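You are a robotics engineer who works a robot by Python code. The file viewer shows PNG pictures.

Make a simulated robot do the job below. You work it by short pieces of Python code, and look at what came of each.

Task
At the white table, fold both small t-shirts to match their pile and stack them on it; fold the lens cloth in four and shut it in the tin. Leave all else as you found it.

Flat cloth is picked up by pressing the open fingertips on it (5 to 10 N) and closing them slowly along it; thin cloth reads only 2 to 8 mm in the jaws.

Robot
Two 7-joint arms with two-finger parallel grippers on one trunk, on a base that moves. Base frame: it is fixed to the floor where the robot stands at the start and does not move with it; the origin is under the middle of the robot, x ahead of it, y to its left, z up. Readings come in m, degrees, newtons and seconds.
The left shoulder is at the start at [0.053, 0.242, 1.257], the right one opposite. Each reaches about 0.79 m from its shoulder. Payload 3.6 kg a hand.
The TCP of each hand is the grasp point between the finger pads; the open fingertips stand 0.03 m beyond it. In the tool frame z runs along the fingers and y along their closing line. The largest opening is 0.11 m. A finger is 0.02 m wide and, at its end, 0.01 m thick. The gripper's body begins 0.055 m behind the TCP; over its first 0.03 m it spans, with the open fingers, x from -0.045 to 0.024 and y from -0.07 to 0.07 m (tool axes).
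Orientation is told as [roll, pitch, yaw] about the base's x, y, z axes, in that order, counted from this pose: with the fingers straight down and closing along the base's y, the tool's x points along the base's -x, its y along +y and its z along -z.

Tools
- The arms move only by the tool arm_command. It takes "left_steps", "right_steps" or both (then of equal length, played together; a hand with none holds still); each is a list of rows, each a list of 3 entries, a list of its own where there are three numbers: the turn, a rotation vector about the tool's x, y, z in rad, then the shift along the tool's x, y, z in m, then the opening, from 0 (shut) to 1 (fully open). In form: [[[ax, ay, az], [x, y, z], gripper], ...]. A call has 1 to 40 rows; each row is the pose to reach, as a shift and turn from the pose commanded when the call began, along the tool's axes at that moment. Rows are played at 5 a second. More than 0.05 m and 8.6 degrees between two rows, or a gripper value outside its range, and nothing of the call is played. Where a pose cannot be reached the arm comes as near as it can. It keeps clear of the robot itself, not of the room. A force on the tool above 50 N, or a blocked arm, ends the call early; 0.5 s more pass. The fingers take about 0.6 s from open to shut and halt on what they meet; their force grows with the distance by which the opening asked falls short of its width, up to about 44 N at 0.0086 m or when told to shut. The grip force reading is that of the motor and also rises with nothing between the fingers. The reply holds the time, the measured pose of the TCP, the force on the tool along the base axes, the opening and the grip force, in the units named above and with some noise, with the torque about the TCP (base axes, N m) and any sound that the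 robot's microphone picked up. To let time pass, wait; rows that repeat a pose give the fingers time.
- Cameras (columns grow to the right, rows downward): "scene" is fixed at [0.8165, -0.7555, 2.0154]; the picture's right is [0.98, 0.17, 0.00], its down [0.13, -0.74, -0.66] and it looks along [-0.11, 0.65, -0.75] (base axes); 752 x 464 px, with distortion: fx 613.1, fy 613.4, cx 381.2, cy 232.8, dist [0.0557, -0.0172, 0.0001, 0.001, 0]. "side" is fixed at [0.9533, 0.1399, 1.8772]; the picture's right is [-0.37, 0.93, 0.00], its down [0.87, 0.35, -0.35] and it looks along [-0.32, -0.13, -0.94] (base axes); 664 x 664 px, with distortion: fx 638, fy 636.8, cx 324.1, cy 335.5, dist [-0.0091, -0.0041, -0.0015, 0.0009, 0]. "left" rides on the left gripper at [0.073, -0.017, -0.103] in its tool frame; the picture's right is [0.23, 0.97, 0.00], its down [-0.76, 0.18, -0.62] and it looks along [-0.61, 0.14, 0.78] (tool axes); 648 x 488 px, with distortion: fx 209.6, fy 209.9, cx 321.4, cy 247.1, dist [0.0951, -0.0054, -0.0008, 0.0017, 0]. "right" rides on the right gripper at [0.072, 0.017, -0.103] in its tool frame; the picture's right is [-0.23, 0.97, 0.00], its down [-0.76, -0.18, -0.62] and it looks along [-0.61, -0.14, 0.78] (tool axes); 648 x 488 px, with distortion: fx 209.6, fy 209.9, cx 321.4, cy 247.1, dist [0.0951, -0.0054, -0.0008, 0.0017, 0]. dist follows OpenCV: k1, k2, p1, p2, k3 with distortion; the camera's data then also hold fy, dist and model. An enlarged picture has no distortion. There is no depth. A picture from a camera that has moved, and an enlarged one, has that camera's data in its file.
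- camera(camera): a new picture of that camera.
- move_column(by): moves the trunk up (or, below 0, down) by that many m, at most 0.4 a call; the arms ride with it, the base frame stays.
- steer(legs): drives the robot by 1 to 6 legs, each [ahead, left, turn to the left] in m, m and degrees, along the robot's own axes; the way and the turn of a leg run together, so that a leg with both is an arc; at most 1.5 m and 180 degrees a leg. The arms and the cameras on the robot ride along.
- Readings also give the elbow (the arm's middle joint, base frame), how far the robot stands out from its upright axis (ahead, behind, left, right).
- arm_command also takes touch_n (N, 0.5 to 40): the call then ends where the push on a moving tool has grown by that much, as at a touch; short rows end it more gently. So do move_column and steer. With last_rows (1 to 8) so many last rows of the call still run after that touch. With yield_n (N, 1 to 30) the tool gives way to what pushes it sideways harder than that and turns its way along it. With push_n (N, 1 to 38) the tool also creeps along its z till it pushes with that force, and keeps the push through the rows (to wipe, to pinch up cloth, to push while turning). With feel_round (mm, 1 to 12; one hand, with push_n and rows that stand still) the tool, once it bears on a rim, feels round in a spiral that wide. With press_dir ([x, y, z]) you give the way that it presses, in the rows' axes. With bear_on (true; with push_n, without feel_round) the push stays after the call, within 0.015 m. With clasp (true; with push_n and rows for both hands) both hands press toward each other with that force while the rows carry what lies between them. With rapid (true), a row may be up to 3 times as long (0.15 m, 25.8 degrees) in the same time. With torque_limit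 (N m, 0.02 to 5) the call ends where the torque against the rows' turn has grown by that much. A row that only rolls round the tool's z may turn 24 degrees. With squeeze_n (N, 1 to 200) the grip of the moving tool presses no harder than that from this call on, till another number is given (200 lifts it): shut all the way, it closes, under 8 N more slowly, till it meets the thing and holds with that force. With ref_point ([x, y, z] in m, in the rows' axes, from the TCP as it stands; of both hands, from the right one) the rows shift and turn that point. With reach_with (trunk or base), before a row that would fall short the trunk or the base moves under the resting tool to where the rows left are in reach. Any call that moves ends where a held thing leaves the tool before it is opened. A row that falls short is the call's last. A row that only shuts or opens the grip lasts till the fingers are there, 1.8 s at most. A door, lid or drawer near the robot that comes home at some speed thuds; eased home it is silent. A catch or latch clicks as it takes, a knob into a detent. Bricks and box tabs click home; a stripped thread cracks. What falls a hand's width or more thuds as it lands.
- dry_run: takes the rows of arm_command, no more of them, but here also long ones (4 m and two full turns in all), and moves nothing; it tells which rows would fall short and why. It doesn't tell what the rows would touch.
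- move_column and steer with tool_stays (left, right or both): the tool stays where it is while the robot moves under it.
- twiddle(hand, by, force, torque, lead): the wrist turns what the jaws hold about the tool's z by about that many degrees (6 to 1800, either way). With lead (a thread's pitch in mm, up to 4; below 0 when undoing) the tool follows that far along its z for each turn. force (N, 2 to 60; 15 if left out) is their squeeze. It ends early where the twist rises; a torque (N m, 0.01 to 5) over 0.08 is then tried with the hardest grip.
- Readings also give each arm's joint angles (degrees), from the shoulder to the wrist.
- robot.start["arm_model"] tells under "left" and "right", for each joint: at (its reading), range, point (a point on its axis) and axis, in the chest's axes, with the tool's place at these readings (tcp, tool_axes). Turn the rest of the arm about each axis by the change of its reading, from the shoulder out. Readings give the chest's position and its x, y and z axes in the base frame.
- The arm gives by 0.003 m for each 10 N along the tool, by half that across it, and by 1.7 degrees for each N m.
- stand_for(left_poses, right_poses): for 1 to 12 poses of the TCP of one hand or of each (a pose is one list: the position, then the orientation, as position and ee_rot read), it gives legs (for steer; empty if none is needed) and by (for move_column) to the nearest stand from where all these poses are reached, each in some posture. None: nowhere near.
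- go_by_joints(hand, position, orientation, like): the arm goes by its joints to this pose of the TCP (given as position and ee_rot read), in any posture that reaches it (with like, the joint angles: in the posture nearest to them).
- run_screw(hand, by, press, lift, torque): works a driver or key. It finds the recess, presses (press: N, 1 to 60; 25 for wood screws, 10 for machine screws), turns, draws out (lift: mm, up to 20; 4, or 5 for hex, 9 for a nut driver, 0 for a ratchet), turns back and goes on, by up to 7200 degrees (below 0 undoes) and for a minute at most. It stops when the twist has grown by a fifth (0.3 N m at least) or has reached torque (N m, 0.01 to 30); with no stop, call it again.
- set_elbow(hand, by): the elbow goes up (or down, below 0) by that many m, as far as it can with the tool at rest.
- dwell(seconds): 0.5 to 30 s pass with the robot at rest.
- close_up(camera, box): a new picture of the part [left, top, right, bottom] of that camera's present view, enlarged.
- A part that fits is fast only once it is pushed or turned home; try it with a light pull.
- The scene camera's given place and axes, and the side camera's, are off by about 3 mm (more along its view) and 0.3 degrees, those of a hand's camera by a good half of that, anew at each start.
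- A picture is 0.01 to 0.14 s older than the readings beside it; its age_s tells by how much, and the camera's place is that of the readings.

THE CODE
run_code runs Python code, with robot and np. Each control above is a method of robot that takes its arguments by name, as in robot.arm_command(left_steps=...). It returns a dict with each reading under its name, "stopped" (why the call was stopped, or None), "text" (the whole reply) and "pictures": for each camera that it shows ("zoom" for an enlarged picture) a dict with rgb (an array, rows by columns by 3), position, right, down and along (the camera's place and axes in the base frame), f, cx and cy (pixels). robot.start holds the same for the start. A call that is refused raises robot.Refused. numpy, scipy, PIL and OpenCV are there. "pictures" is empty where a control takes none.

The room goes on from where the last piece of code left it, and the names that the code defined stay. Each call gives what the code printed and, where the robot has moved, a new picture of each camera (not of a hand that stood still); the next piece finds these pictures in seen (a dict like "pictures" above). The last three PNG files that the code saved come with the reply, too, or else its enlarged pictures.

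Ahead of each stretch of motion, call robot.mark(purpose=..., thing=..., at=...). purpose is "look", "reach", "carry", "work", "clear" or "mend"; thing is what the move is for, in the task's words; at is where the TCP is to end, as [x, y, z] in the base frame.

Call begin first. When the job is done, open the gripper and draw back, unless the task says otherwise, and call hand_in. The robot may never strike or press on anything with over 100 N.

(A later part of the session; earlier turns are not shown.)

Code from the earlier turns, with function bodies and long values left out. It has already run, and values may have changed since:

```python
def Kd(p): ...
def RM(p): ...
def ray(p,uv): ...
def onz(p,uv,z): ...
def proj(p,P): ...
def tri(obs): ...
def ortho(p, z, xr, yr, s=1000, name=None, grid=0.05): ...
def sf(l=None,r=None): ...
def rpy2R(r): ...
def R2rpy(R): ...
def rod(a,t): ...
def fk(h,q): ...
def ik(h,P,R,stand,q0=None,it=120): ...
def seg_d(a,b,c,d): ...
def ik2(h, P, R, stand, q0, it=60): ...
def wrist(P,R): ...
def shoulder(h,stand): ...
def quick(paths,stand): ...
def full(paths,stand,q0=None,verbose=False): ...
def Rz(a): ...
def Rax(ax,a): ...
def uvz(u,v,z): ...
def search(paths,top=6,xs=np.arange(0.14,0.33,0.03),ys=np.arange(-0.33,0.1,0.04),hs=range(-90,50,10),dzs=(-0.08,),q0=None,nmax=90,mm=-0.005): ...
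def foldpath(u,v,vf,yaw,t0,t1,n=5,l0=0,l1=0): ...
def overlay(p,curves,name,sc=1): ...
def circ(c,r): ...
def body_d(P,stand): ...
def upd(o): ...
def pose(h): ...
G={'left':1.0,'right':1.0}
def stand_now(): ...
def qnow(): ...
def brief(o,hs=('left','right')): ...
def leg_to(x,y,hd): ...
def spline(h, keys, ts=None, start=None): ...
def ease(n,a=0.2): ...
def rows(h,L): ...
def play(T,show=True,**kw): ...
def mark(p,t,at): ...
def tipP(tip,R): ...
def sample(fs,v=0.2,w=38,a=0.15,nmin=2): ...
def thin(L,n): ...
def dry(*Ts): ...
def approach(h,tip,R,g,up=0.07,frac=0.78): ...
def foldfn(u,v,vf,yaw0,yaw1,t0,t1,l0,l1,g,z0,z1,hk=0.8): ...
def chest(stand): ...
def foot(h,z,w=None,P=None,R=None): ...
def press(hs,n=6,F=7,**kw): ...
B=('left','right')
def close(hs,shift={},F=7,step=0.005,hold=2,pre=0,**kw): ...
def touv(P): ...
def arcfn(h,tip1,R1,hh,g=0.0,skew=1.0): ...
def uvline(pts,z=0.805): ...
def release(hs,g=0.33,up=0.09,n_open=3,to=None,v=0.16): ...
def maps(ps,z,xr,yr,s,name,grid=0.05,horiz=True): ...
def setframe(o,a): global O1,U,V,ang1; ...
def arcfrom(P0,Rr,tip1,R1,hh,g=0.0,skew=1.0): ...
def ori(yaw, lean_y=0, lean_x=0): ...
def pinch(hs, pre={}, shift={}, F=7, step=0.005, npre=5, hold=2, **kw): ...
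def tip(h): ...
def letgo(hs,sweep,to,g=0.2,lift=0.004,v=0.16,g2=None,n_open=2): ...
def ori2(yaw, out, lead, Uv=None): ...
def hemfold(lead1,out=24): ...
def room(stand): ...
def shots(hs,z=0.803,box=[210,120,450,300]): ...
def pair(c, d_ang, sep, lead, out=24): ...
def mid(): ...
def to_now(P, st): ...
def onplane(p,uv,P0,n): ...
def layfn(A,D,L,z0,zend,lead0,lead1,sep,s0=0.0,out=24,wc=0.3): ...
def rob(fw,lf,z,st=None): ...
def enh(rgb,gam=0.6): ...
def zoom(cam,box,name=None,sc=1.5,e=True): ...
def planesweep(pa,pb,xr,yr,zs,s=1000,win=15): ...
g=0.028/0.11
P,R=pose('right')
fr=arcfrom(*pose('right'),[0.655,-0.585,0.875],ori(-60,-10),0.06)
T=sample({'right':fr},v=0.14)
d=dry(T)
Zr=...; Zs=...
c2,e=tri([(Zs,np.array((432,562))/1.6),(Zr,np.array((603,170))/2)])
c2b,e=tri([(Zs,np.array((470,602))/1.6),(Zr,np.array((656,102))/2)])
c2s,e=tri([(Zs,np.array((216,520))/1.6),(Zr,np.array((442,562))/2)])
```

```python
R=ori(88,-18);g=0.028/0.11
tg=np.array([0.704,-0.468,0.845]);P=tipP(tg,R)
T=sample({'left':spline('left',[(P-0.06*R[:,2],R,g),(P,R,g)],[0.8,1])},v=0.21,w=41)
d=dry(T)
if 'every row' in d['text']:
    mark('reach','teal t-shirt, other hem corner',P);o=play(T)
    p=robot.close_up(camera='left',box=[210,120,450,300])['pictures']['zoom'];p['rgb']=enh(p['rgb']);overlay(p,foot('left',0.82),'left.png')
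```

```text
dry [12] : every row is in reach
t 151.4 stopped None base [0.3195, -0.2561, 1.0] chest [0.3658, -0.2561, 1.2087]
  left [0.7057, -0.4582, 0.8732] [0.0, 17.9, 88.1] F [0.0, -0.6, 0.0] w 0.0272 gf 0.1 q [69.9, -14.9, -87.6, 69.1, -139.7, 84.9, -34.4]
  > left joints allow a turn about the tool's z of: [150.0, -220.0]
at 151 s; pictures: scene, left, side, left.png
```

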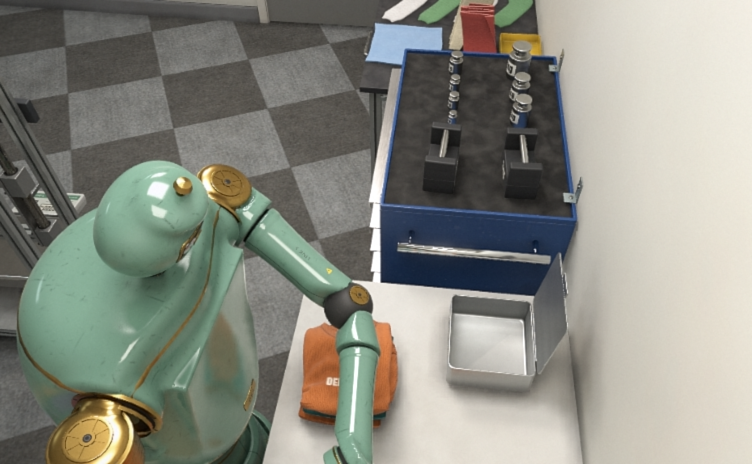

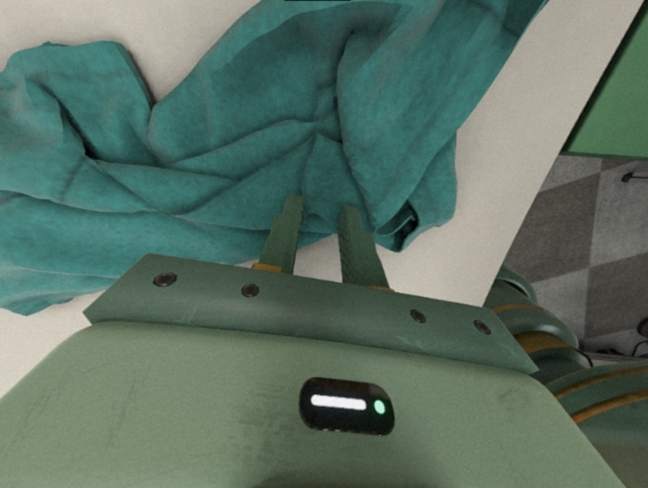

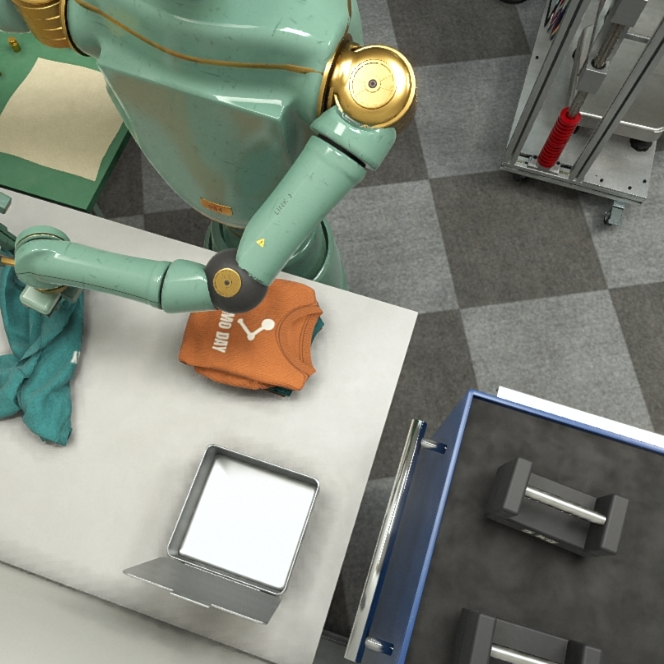

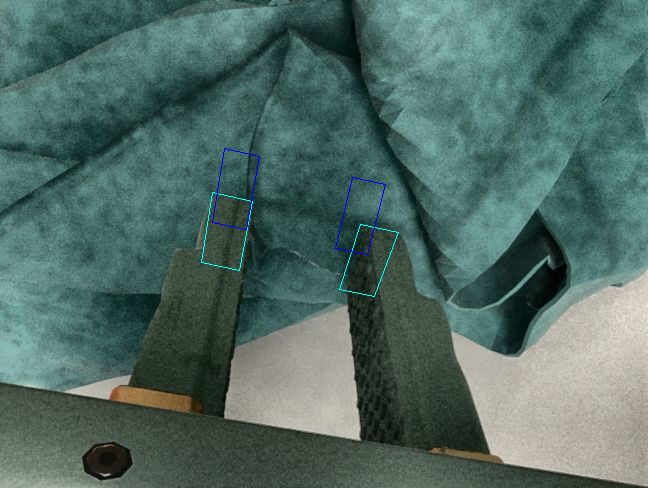

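```python
P,R=pose('left');g=0.024/0.11
T=sample({'left':spline('left',[(P+np.array([-0.007,-0.002,-0.022]),R,g)])},v=0.05)
mark('work','pinch the teal t-shirt at the other hem corner',T['left'][-1][0]);o=play(T)
o=pinch(['left'],npre=7,F=5.5,hold=3,step=0.004)
p=zoom('left',[170,90,470,315],'left.png',1.3)
```

```text
t 152.4 stopped None base [0.3195, -0.2561, 1.0] chest [0.3658, -0.2561, 1.2087]
  left [0.6987, -0.4601, 0.8508] [0.0, 17.9, 88.1] F [0.4, -0.6, 0.6] w 0.0241 gf 0.0 q [67.4, -15.4, -89.0, 67.5, -140.7, 82.4, -33.8]
  > left joints allow a turn about the tool's z of: [150.0, -220.0]
t 157.0 stopped None base [0.3195, -0.2561, 1.0] chest [0.3655, -0.2558, 1.2087]
  left [0.6981, -0.4635, 0.8436] [-0.3, 18.2, 88.1] F [-0.2, 0.4, 5.4] w 0.0013 gf 44.0 q [66.5, -16.1, -89.4, 65.9, -140.9, 81.0, -33.8]
  > left joints allow a turn about the tool's z of: [150.0, -220.0]
at 157 s; pictures: scene, left, side, left.png
```

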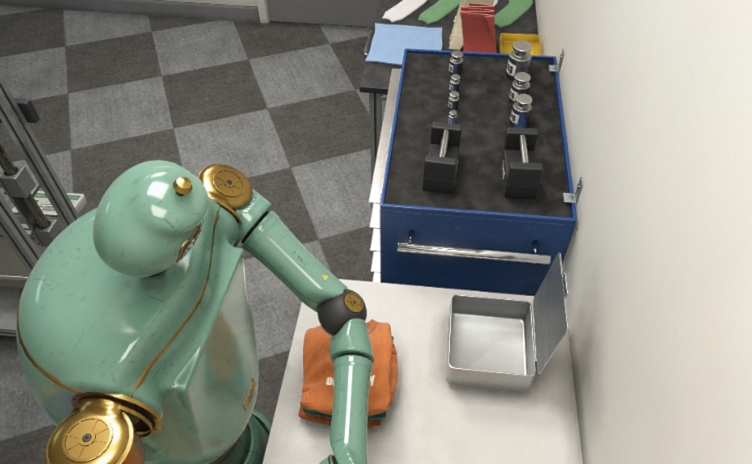

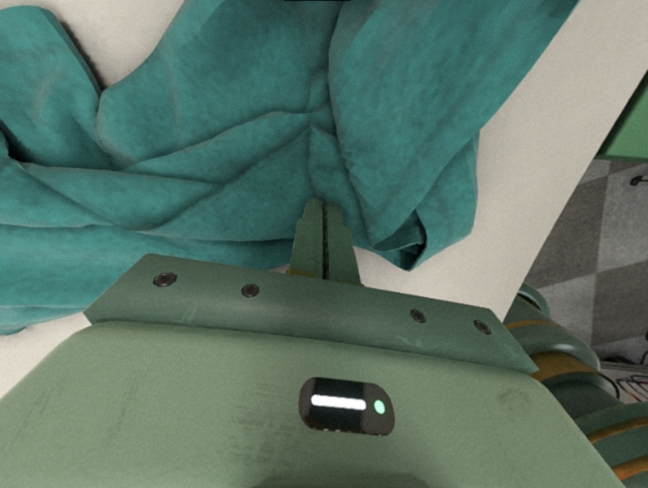

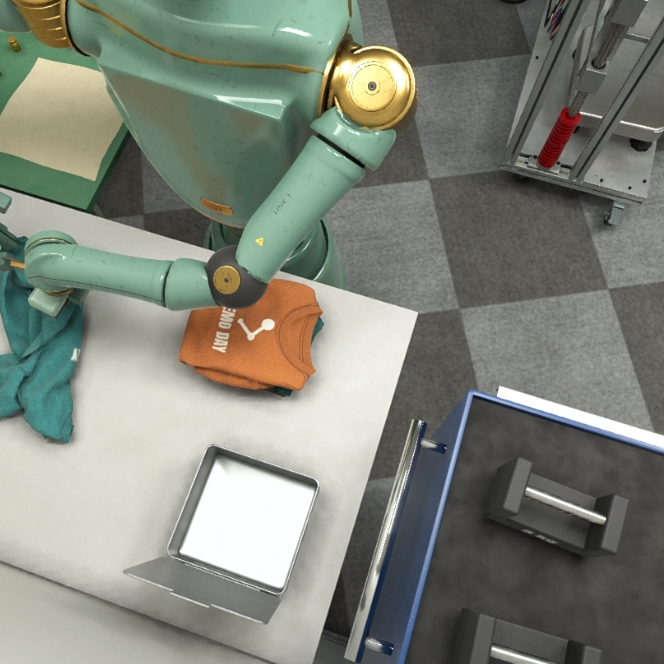

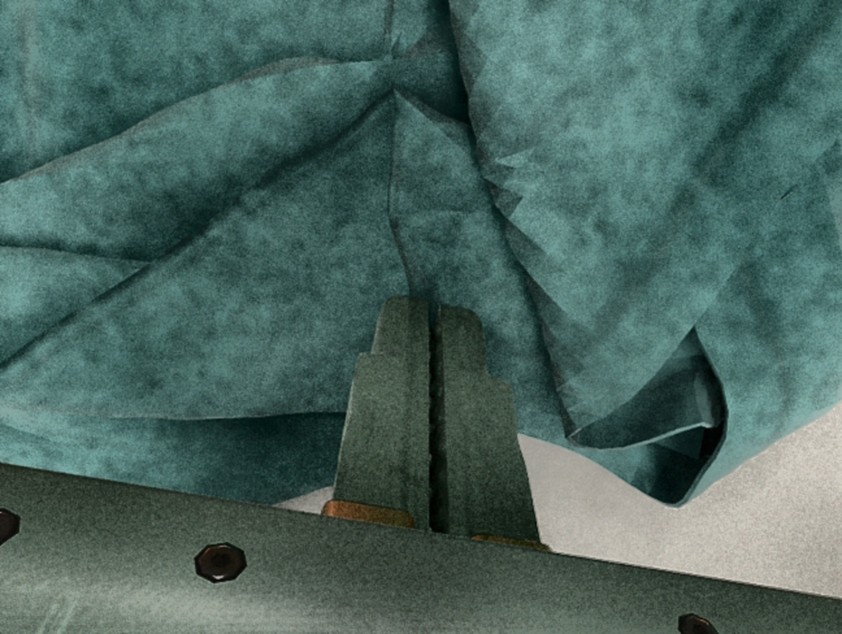

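```python
R=ori(75,-12)
T=sample({'left':spline('left',[(pose('left')[0]+[0,0.012,0.04],pose('left')[1],0),(tipP([0.665,-0.365,0.915],R),R,0)],[0.35,1])},v=0.11)
d=dry(T)
if 'every row' in d['text']:
    mark('work','spread the teal t-shirt',T['left'][-1][0]);o=play(T)
    p=zoom('left',[120,0,560,330],'left.png',1.6)
```

```text
dry [9] : every row is in reach
t 159.4 stopped None base [0.3195, -0.2561, 1.0] chest [0.3659, -0.256, 1.2089]
  left [0.667, -0.3589, 0.9425] [0.1, 11.9, 74.8] F [0.2, -0.4, -0.1] w 0.0013 gf 43.6 q [81.2, 1.1, -88.9, 99.2, -133.8, 97.9, -38.7]
  > left joints allow a turn about the tool's z of: [140.0, -230.0]
at 159 s; pictures: scene, left, side, left.png
```

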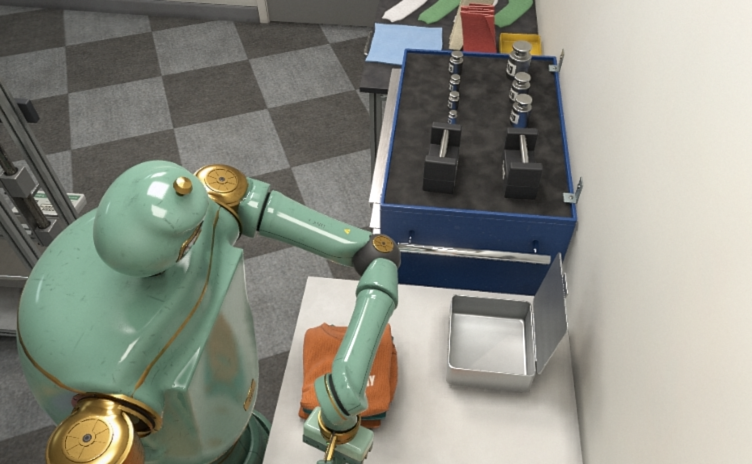

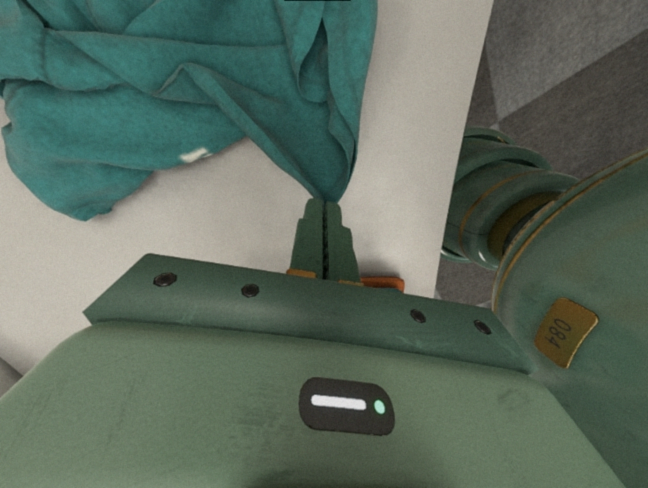

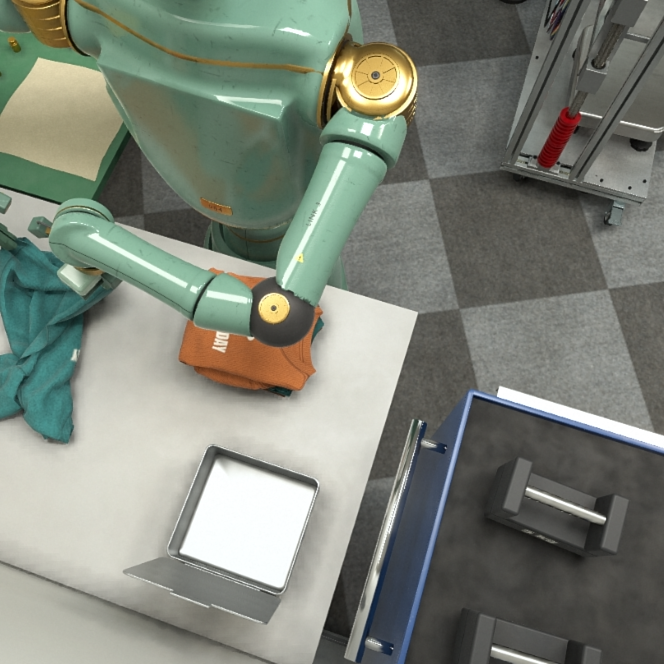

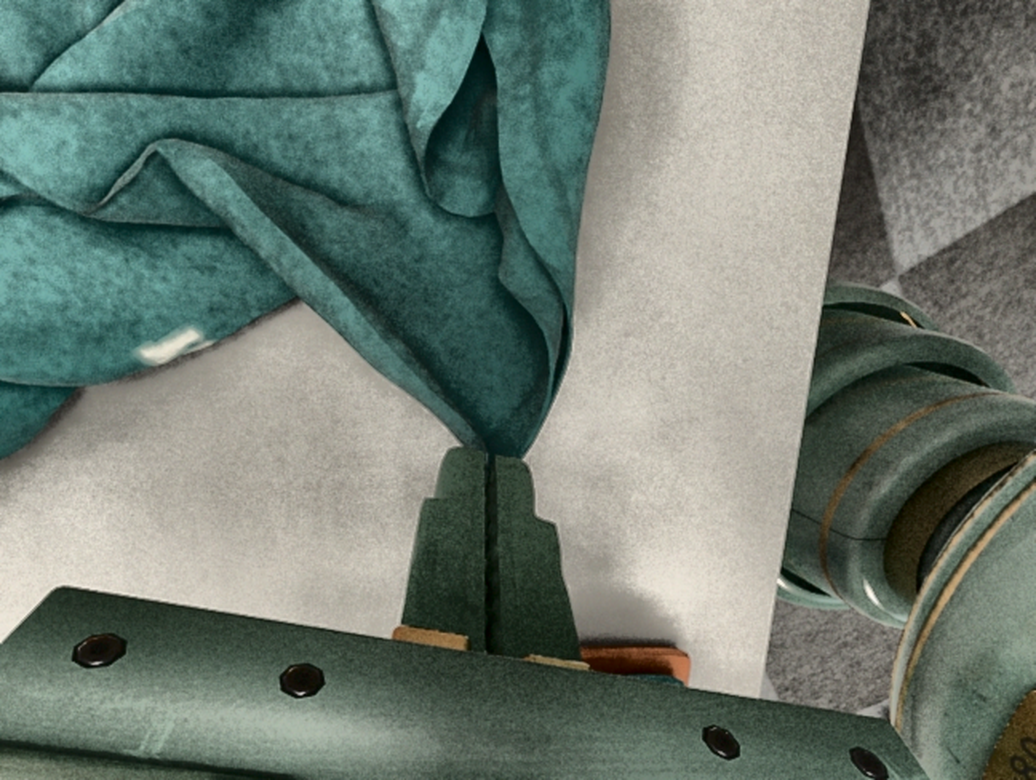

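```python
def back(R,a): return Rax([0,1,0],-a)@R   # wrist leans toward -x
def hem2(x,z,sep,yl,yr,bl,br,yc=-0.43):
    Rl=back(ori(yl,-6),bl);Rr=back(ori(yr,0),br)
    return {'left':(tipP([x,yc+sep/2,z],Rl),Rl,0),'right':(tipP([x,yc-sep/2,z],Rr),Rr,0)}
ks=[hem2(0.70,1.0,0.25,90,-55,3,0,-0.455),hem2(0.78,1.17,0.275,110,-40,15,15,-0.44),hem2(0.85,1.325,0.285,130,-28,28,28)]
T=sample({h:spline(h,[k[h] for k in ks],[0.3,0.65,1]) for h in B},v=0.17)
d=dry(T)
if 'every row' in d['text']:
    mark('work','spread the teal t-shirt',T['left'][-1][0]);o=play(T)
```

```text
dry [17] : every row is in reach
t 165.4 stopped None base [0.3195, -0.2561, 1.0] chest [0.3661, -0.2558, 1.2082]
  left [0.8361, -0.2854, 1.3495] [-22.9, 23.0, 124.2] F [-0.1, -0.7, -0.5] w 0.0013 gf 44.2 q [130.4, 1.5, -76.5, 66.7, -134.0, 121.8, -27.3]
  right [0.8361, -0.5735, 1.3517] [14.1, -24.6, -30.9] F [-0.5, 0.1, -0.5] w 0.0022 gf 44.1 q [141.9, 50.6, -94.6, 85.4, -123.1, 122.9, -158.8]
  > left joints allow a turn about the tool's z of: [150.0, -210.0]
  > right joints allow a turn about the tool's z of: [350.0, -10.0]
at 165 s; pictures: scene, right, left, side
```

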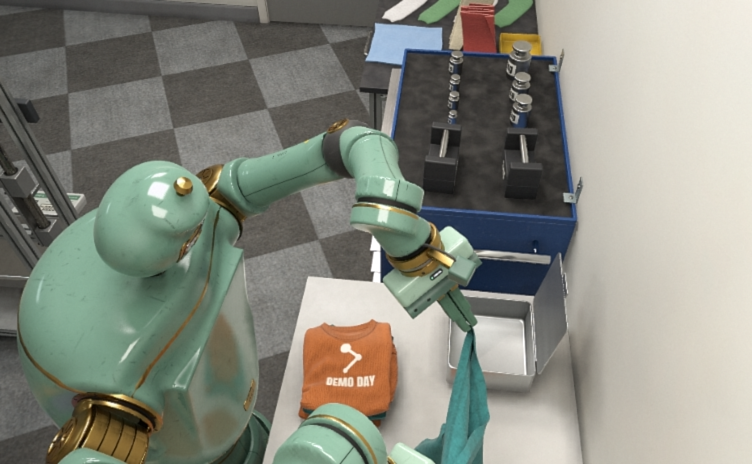

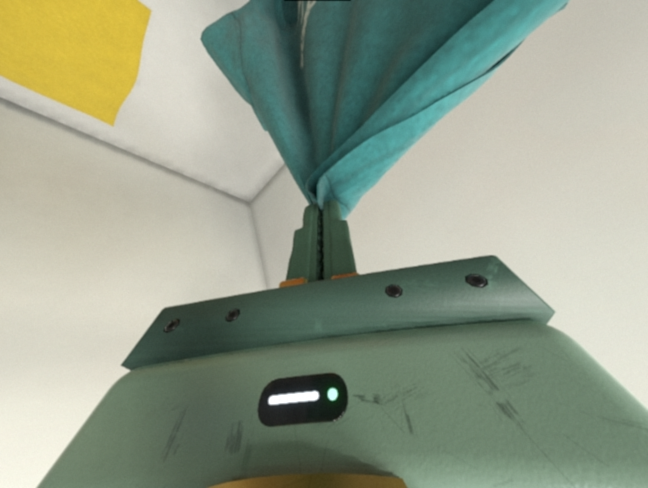

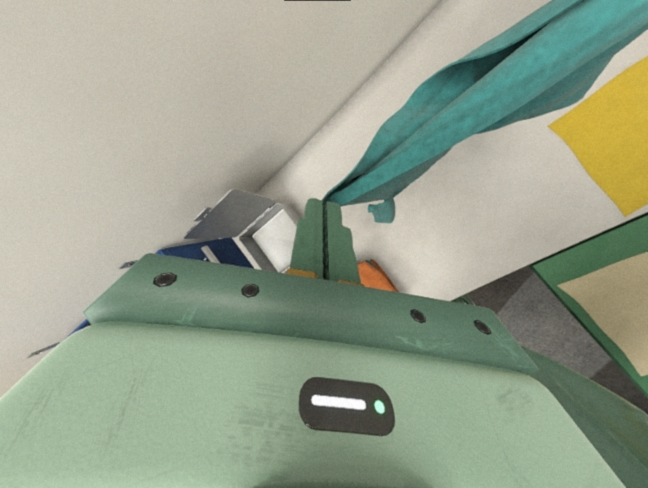

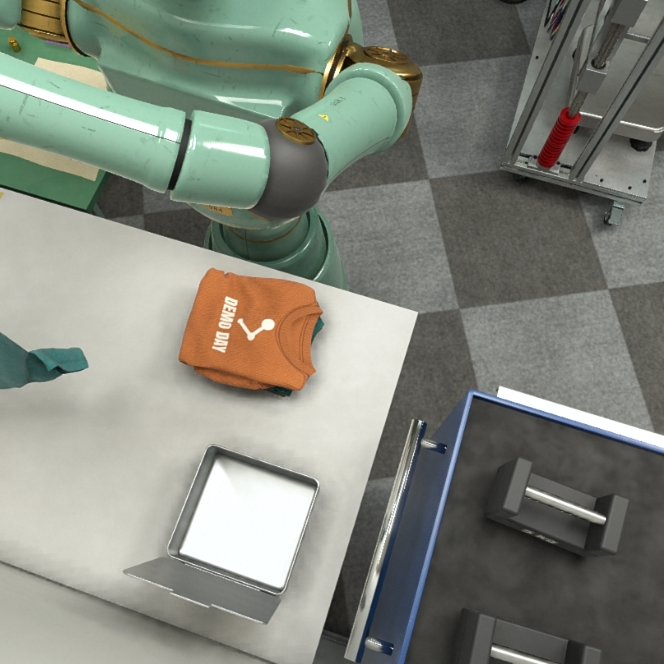

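```python
Zl=zoom('left',[310,0,648,250],'a.png',1.6);Zr=zoom('right',[180,0,580,240],'b.png',1.6);Zs=zoom('side',[0,300,120,420],'c.png',1.0)
print(tri([(seen['left'],(369,210)),(seen['side'],(88,365))]), tri([(seen['left'],(393,222)),(seen['side'],(82,349))]))
```

```text
(array([ 0.8289, -0.2996,  0.9723]), [0.0136, 0.0136]) (array([ 0.7892, -0.3337,  0.9368]), [0.0018, 0.0018])
at 168 s; pictures: a.png, b.png, c.png
```

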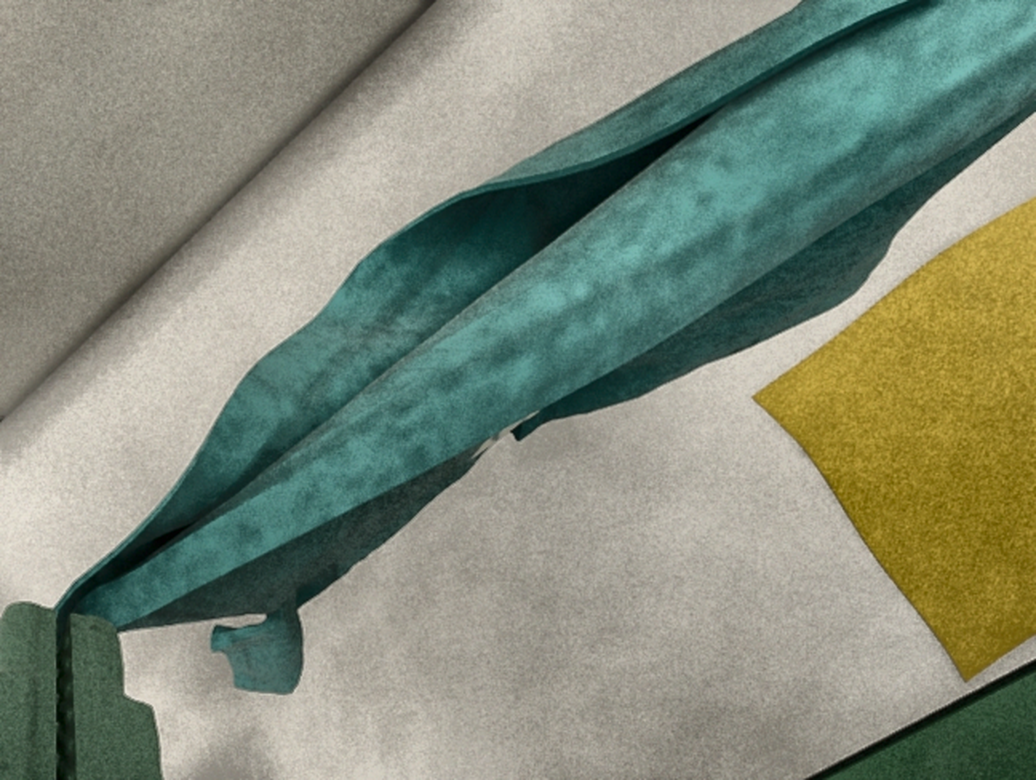

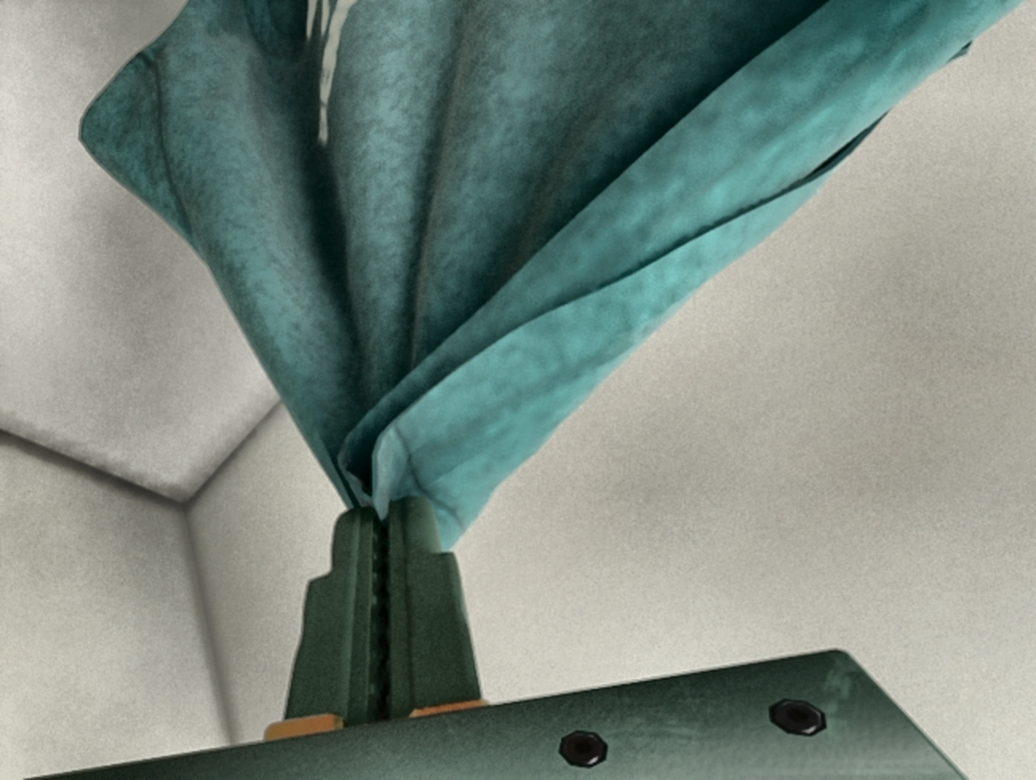

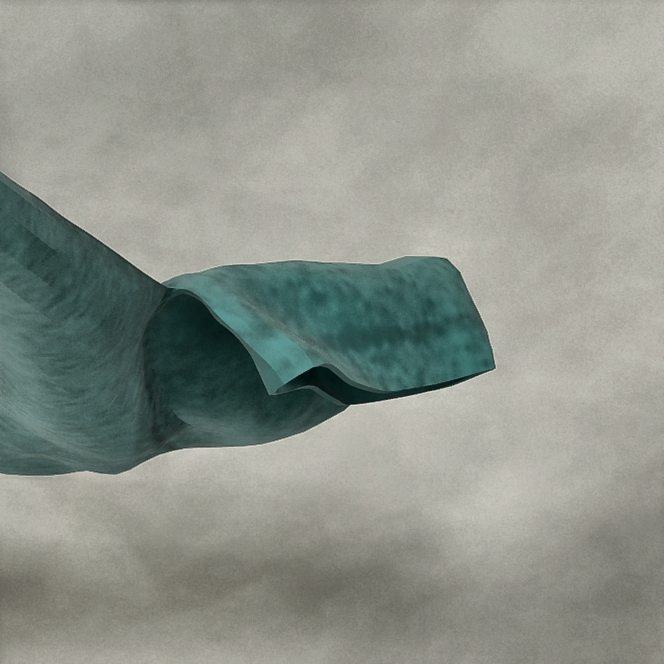

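```python
ks=[hem2(0.95,1.31,0.297,135,-28,36,36,-0.405),hem2(1.0,1.255,0.298,140,-28,42,42,-0.395),hem2(0.945,1.17,0.298,143,-26,36,36,-0.415),hem2(0.84,1.07,0.298,146,-22,26,26,-0.437),hem2(0.73,0.97,0.298,148,-15,14,14,-0.44),hem2(0.635,0.885,0.298,150,-8,0,4,-0.437),hem2(0.578,0.826,0.298,150,0,-12,0,-0.437)]
T=sample({h:spline(h,[k[h] for k in ks],[0.13,0.24,0.37,0.54,0.72,0.88,1]) for h in B},v=0.17)
d=dry(T)
```

```text
dry [26] : every row is in reach
at 168 s; pictures: scene, side
```

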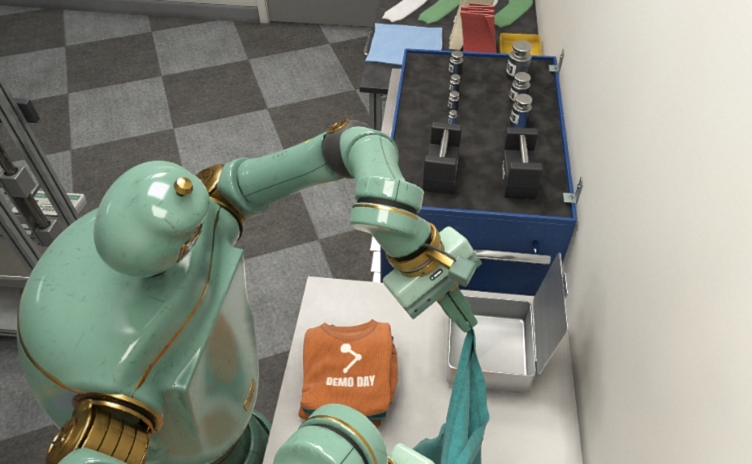

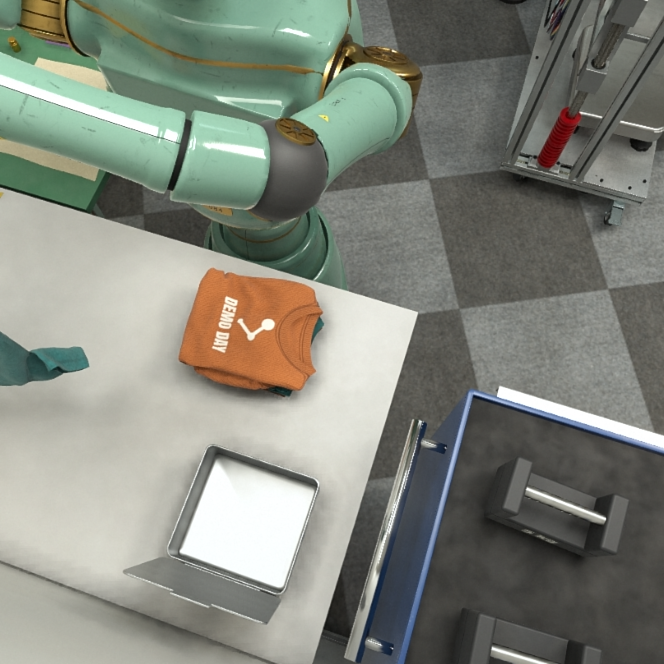

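```python
mark('work','lay the teal t-shirt flat',T['left'][-1][0]);o=play(T)
Zs=zoom('side',[0,210,280,490],'a.png',1.5)
```

```text
t 170.2 stopped stopped in row 7 (left hand): the held thing left the tool; the commanded pose is now the measured one base [0.3195, -0.2561, 1.0] chest [0.3655, -0.2558, 1.209]
  left [0.9757, -0.245, 1.2761] [-31.8, 35.5, 128.0] F [0.0, -0.5, 0.0] w 0.0 gf 34.0 q [116.7, 4.6, -81.6, 61.4, -142.2, 94.3, -12.8]
  right [0.9765, -0.5445, 1.2785] [22.7, -36.0, -35.3] F [-0.6, -0.2, -0.3] w 0.0022 gf 43.9 q [121.1, 42.3, -87.9, 75.6, -128.4, 92.3, -144.6]
  > left joints allow a turn about the tool's z of: [170.0, -190.0]
  > right joints allow a turn about the tool's z of: [330.0, -30.0]
  > stopped in row 7 (left hand): the held thing left the tool; the commanded pose is now the measured one
at 170 s; pictures: scene, right, left, side, a.png
```

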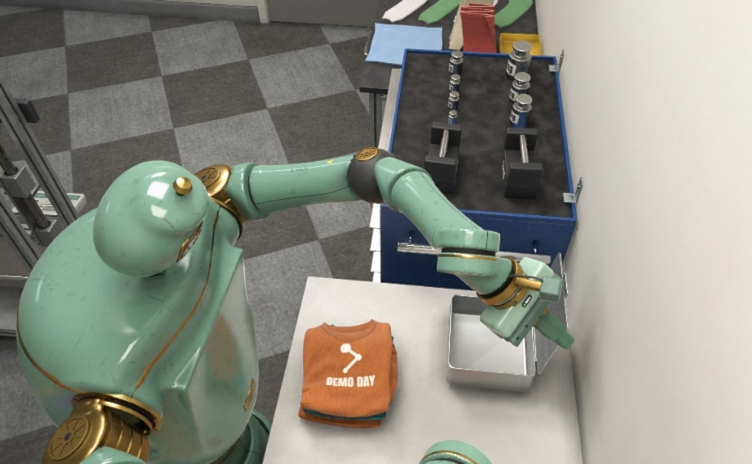

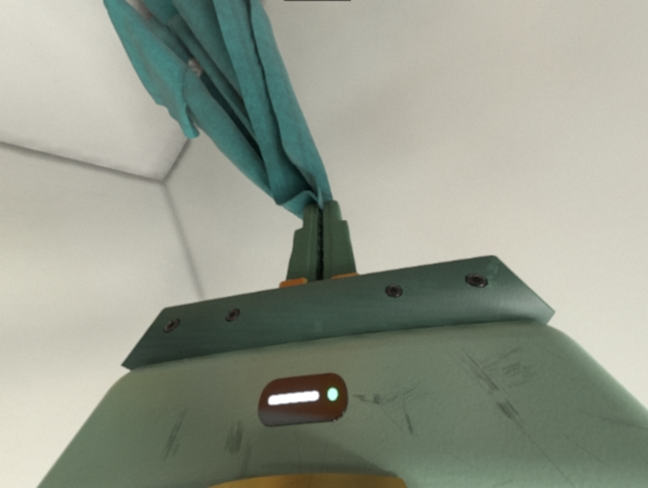

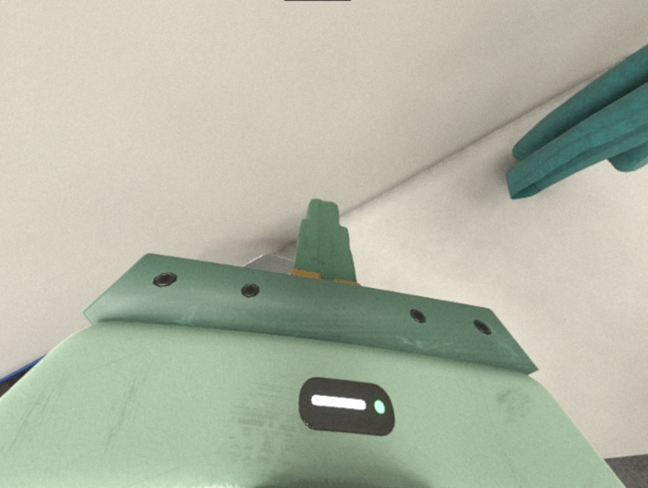

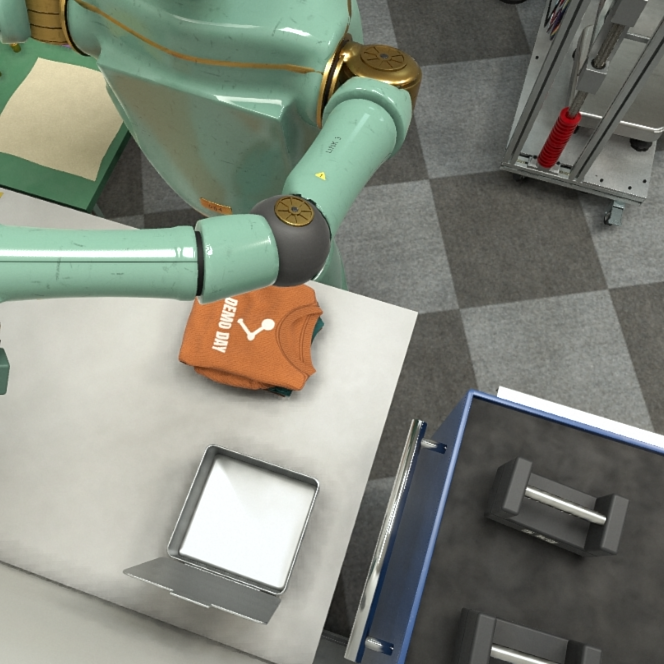

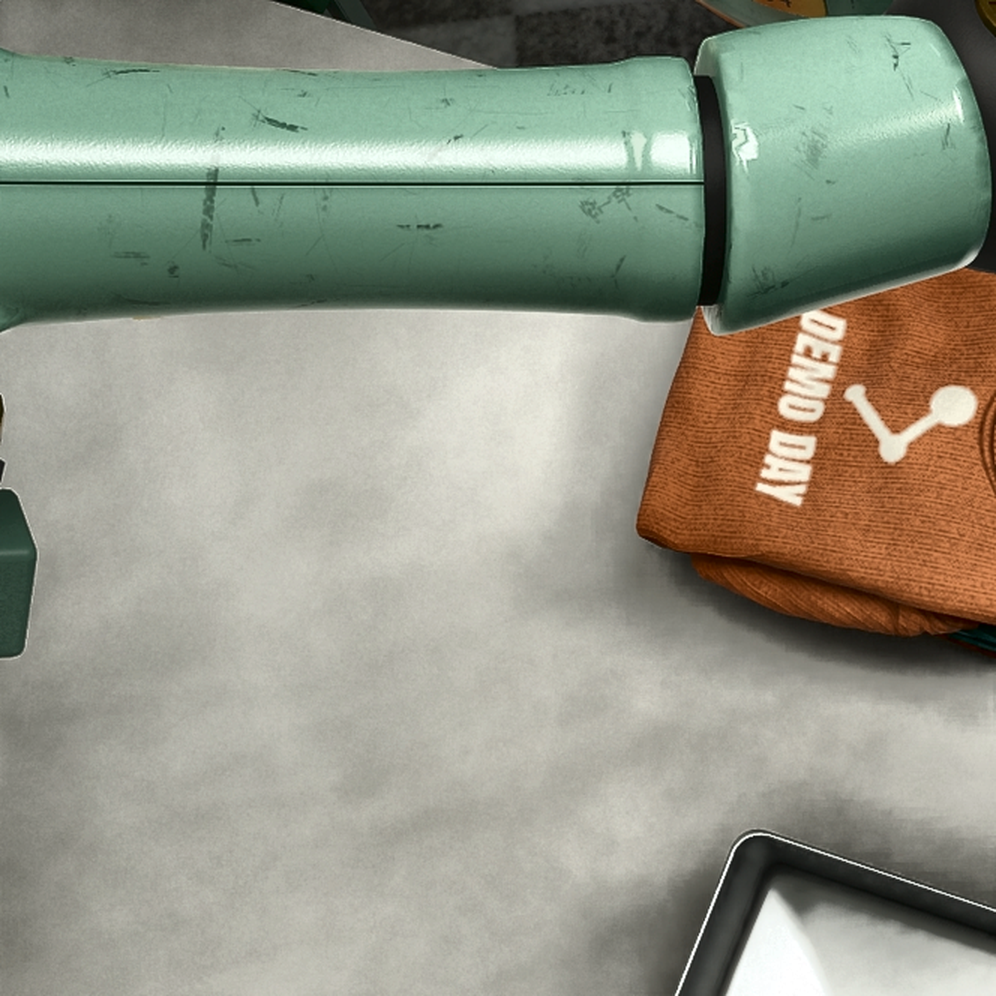

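```python
G['left']=0.0;G['right']=0.0
import time;time.sleep(2.2)
L0=robot.camera(camera='left')['pictures']['left'];R0p=robot.camera(camera='right')['pictures']['right']
Zl=zoom('left',[448,20,648,240],'a.png',2);Zr=zoom('right',[60,0,380,240],'b.png',2)
```

```text
at 173 s; pictures: a.png, b.png
```

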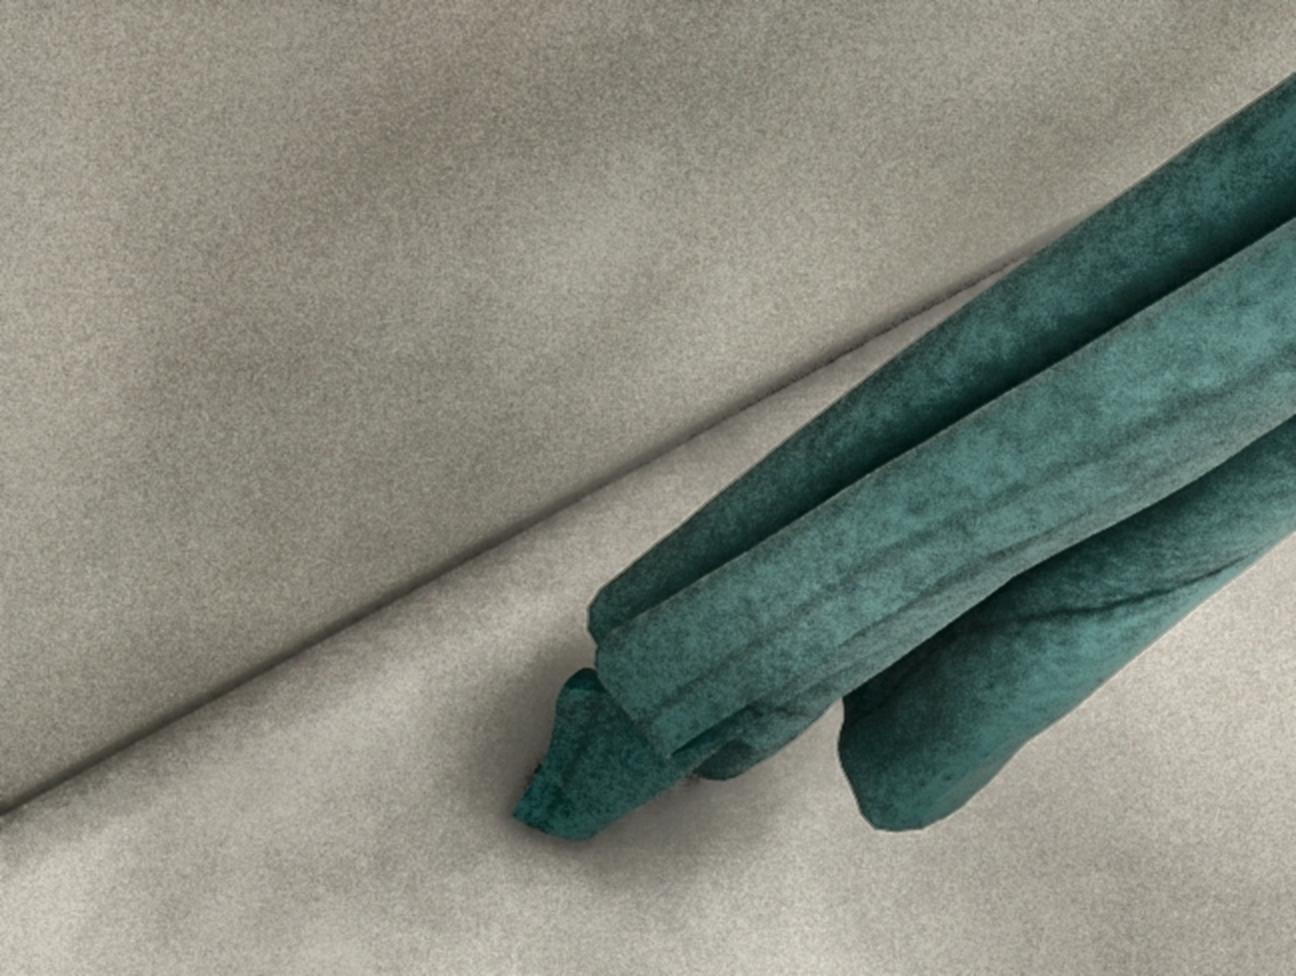

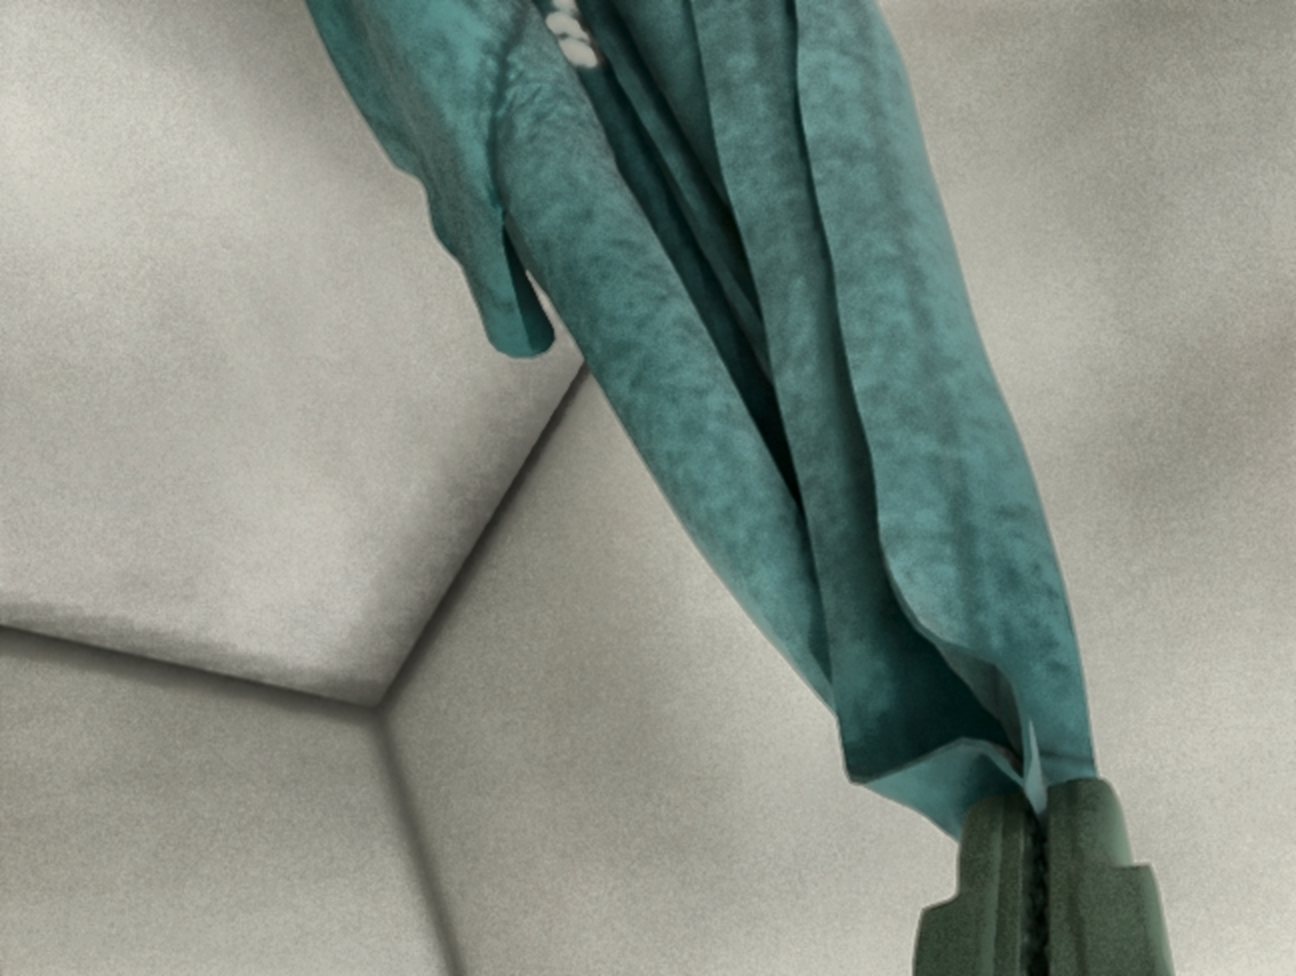

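```python
o_,v_=ray(Zl,np.array((672,755))/2);tr_=tip('right')
ts_=np.linspace(0.2,0.7,500);Ps=o_+ts_[:,None]*v_;dd=np.linalg.norm(Ps-tr_,axis=1)
for L_ in (0.29,0.305,0.32):
    i=np.where(np.diff(np.sign(dd-L_)))[0];print(L_,[(Ps[k]-tr_).round(3) for k in i])
Rr_=back(ori(-28,0),32);Rl=ori(132,-68)
T=sample({'right':spline('right',[(tipP([0.96,-0.53,1.31],back(ori(-28,0),38)),back(ori(-28,0),38),0),(tipP([0.90,-0.51,1.35],Rr_),Rr_,0)],[0.5,1]),
          'left':spline('left',[(tipP([0.86,-0.28,1.17],ori(130,-58)),ori(130,-58),0.3),(tipP([0.775,-0.35,1.085],Rl),Rl,0.55)],[0.55,1])},v=0.14)
d=dry(T)
if 'every row' in d['text']:
    mark('mend','teal t-shirt, loose hem corner',T['left'][-1][0]);o=play(T)
```

```text
0.29 [array([-0.007,  0.058, -0.284])]
0.305 [array([-0.005,  0.05 , -0.301])]
0.32 [array([-0.004,  0.042, -0.317])]
dry [13] : left hand would fall short: row 11, 12, 13 (row 11: joint 5 at its end (1 is at the shoulder); short by 0.007 m and 1.0 degrees; another posture of the arm reaches the last pose; with reach_with the robot looks for a place from which the rows are in reach)
at 175 s; pictures: scene, side
```

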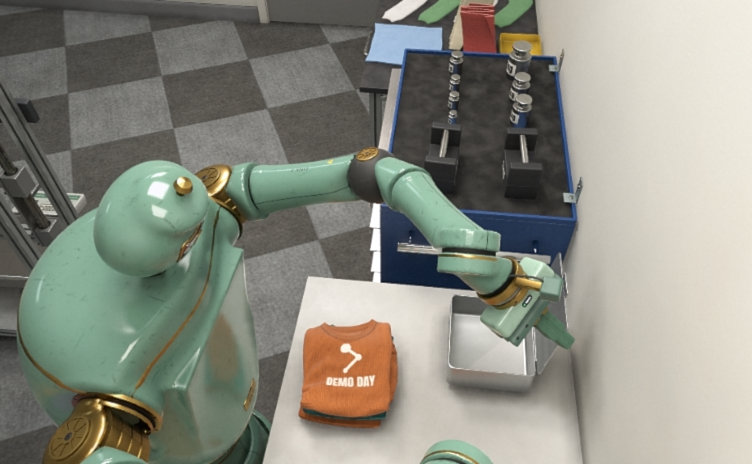

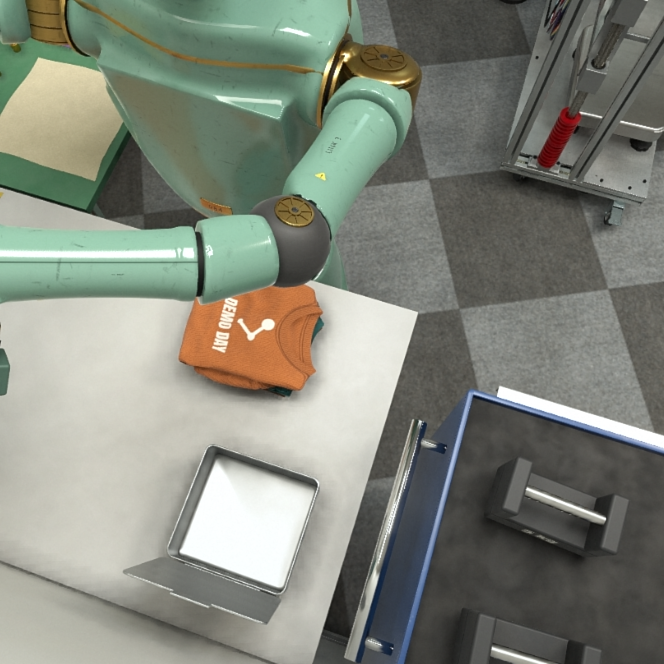

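```python
for yw,ln_ in ((132,60),(132,52),(115,65),(115,55),(150,60),(100,65)):
    Rl=ori(yw,-ln_);cc=np.array([0.895,-0.46,1.06]);pre=cc-0.13*Rl[:,2]
    T=sample({'right':spline('right',[(tipP([0.96,-0.53,1.31],back(ori(-28,0),38)),back(ori(-28,0),38),0),(tipP([0.90,-0.51,1.35],Rr_),Rr_,0)],[0.5,1]),
          'left':spline('left',[(tipP(pre,Rl),Rl,0.55)])},v=0.14)
    print(yw,ln_,pre);d=dry(T,{'right':[T['right'][-1]]*2,'left':[(tipP(cc-0.06*Rl[:,2],Rl),Rl,0.5),(tipP(cc+0.03*Rl[:,2],Rl),Rl,0.5)]})
```

```text
132 60 [ 0.8197 -0.3763  1.125 ]
dry [10, 2] : every row is in reach
132 52 [ 0.8265 -0.3839  1.14  ]
dry [10, 2] : every row is in reach
115 65 [ 0.8452 -0.3532  1.1149]
dry [9, 2] : every row is in reach
115 55 [ 0.85   -0.3635  1.1346]
dry [9, 2] : every row is in reach
150 60 [ 0.7975 -0.4037  1.125 ]
dry [12, 2] : every row is in reach
100 65 [ 0.8745 -0.344   1.1149]
dry [10, 2] : every row is in reach
at 175 s; pictures: scene, side
```

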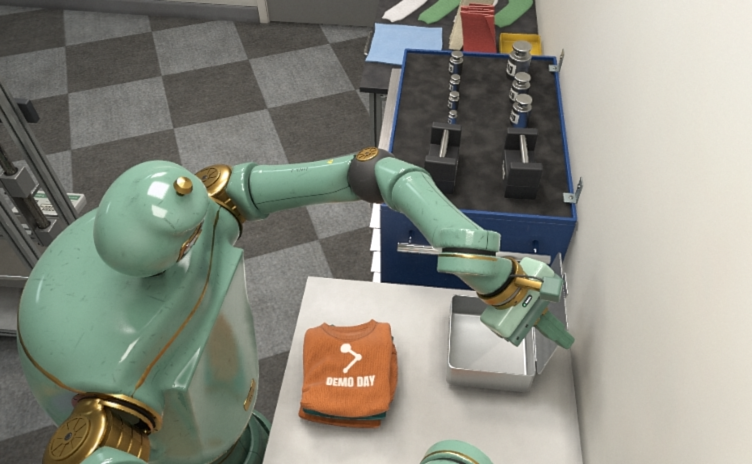

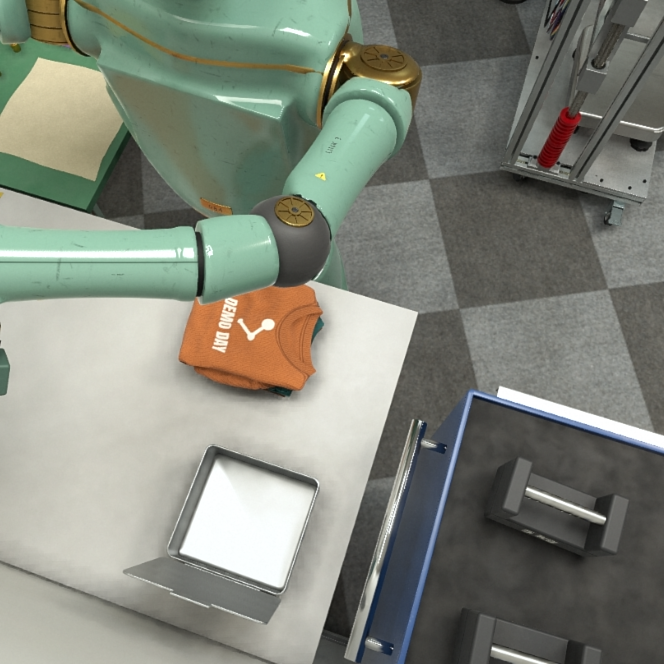

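```python
Rl=ori(128,-62);pre=cc-0.13*Rl[:,2]
T=sample({'right':spline('right',[(tipP([0.96,-0.53,1.31],back(ori(-28,0),38)),back(ori(-28,0),38),0),(tipP([0.90,-0.51,1.35],Rr_),Rr_,0)],[0.5,1]),
          'left':spline('left',[(tipP(pre,Rl),Rl,0.55)])},v=0.11,a=0.35)
d=dry(T)
if 'every row' in d['text']:
    mark('mend','teal t-shirt, loose hem corner',T['left'][-1][0]);o=play(T);time.sleep(2.2)
    Zl=zoom('left',[170,0,490,240],'a.png',2);Zs=zoom('side',[0,330,120,450],'b.png',1)
```

```text
dry [15] : every row is in reach
t 179.3 stopped None base [0.3195, -0.2561, 1.0] chest [0.366, -0.2558, 1.2088]
  right [0.8845, -0.5096, 1.3747] [16.3, -27.9, -32.0] F [-0.3, -0.1, -0.4] w 0.0022 gf 44.0 q [139.3, 37.6, -93.3, 74.3, -122.8, 116.8, -153.7]
  left [0.8078, -0.3489, 1.1349] [-0.2, 62.1, 127.9] F [0.3, -0.5, 0.0] w 0.061 gf 0.0 q [82.2, 17.3, -70.8, 112.7, -157.5, 70.4, 23.7]
  > left joints allow a turn about the tool's z of: [270.0, -160.0]
  > right joints allow a turn about the tool's z of: [340.0, -20.0]
at 179 s; pictures: scene, right, left, side, a.png, b.png
```

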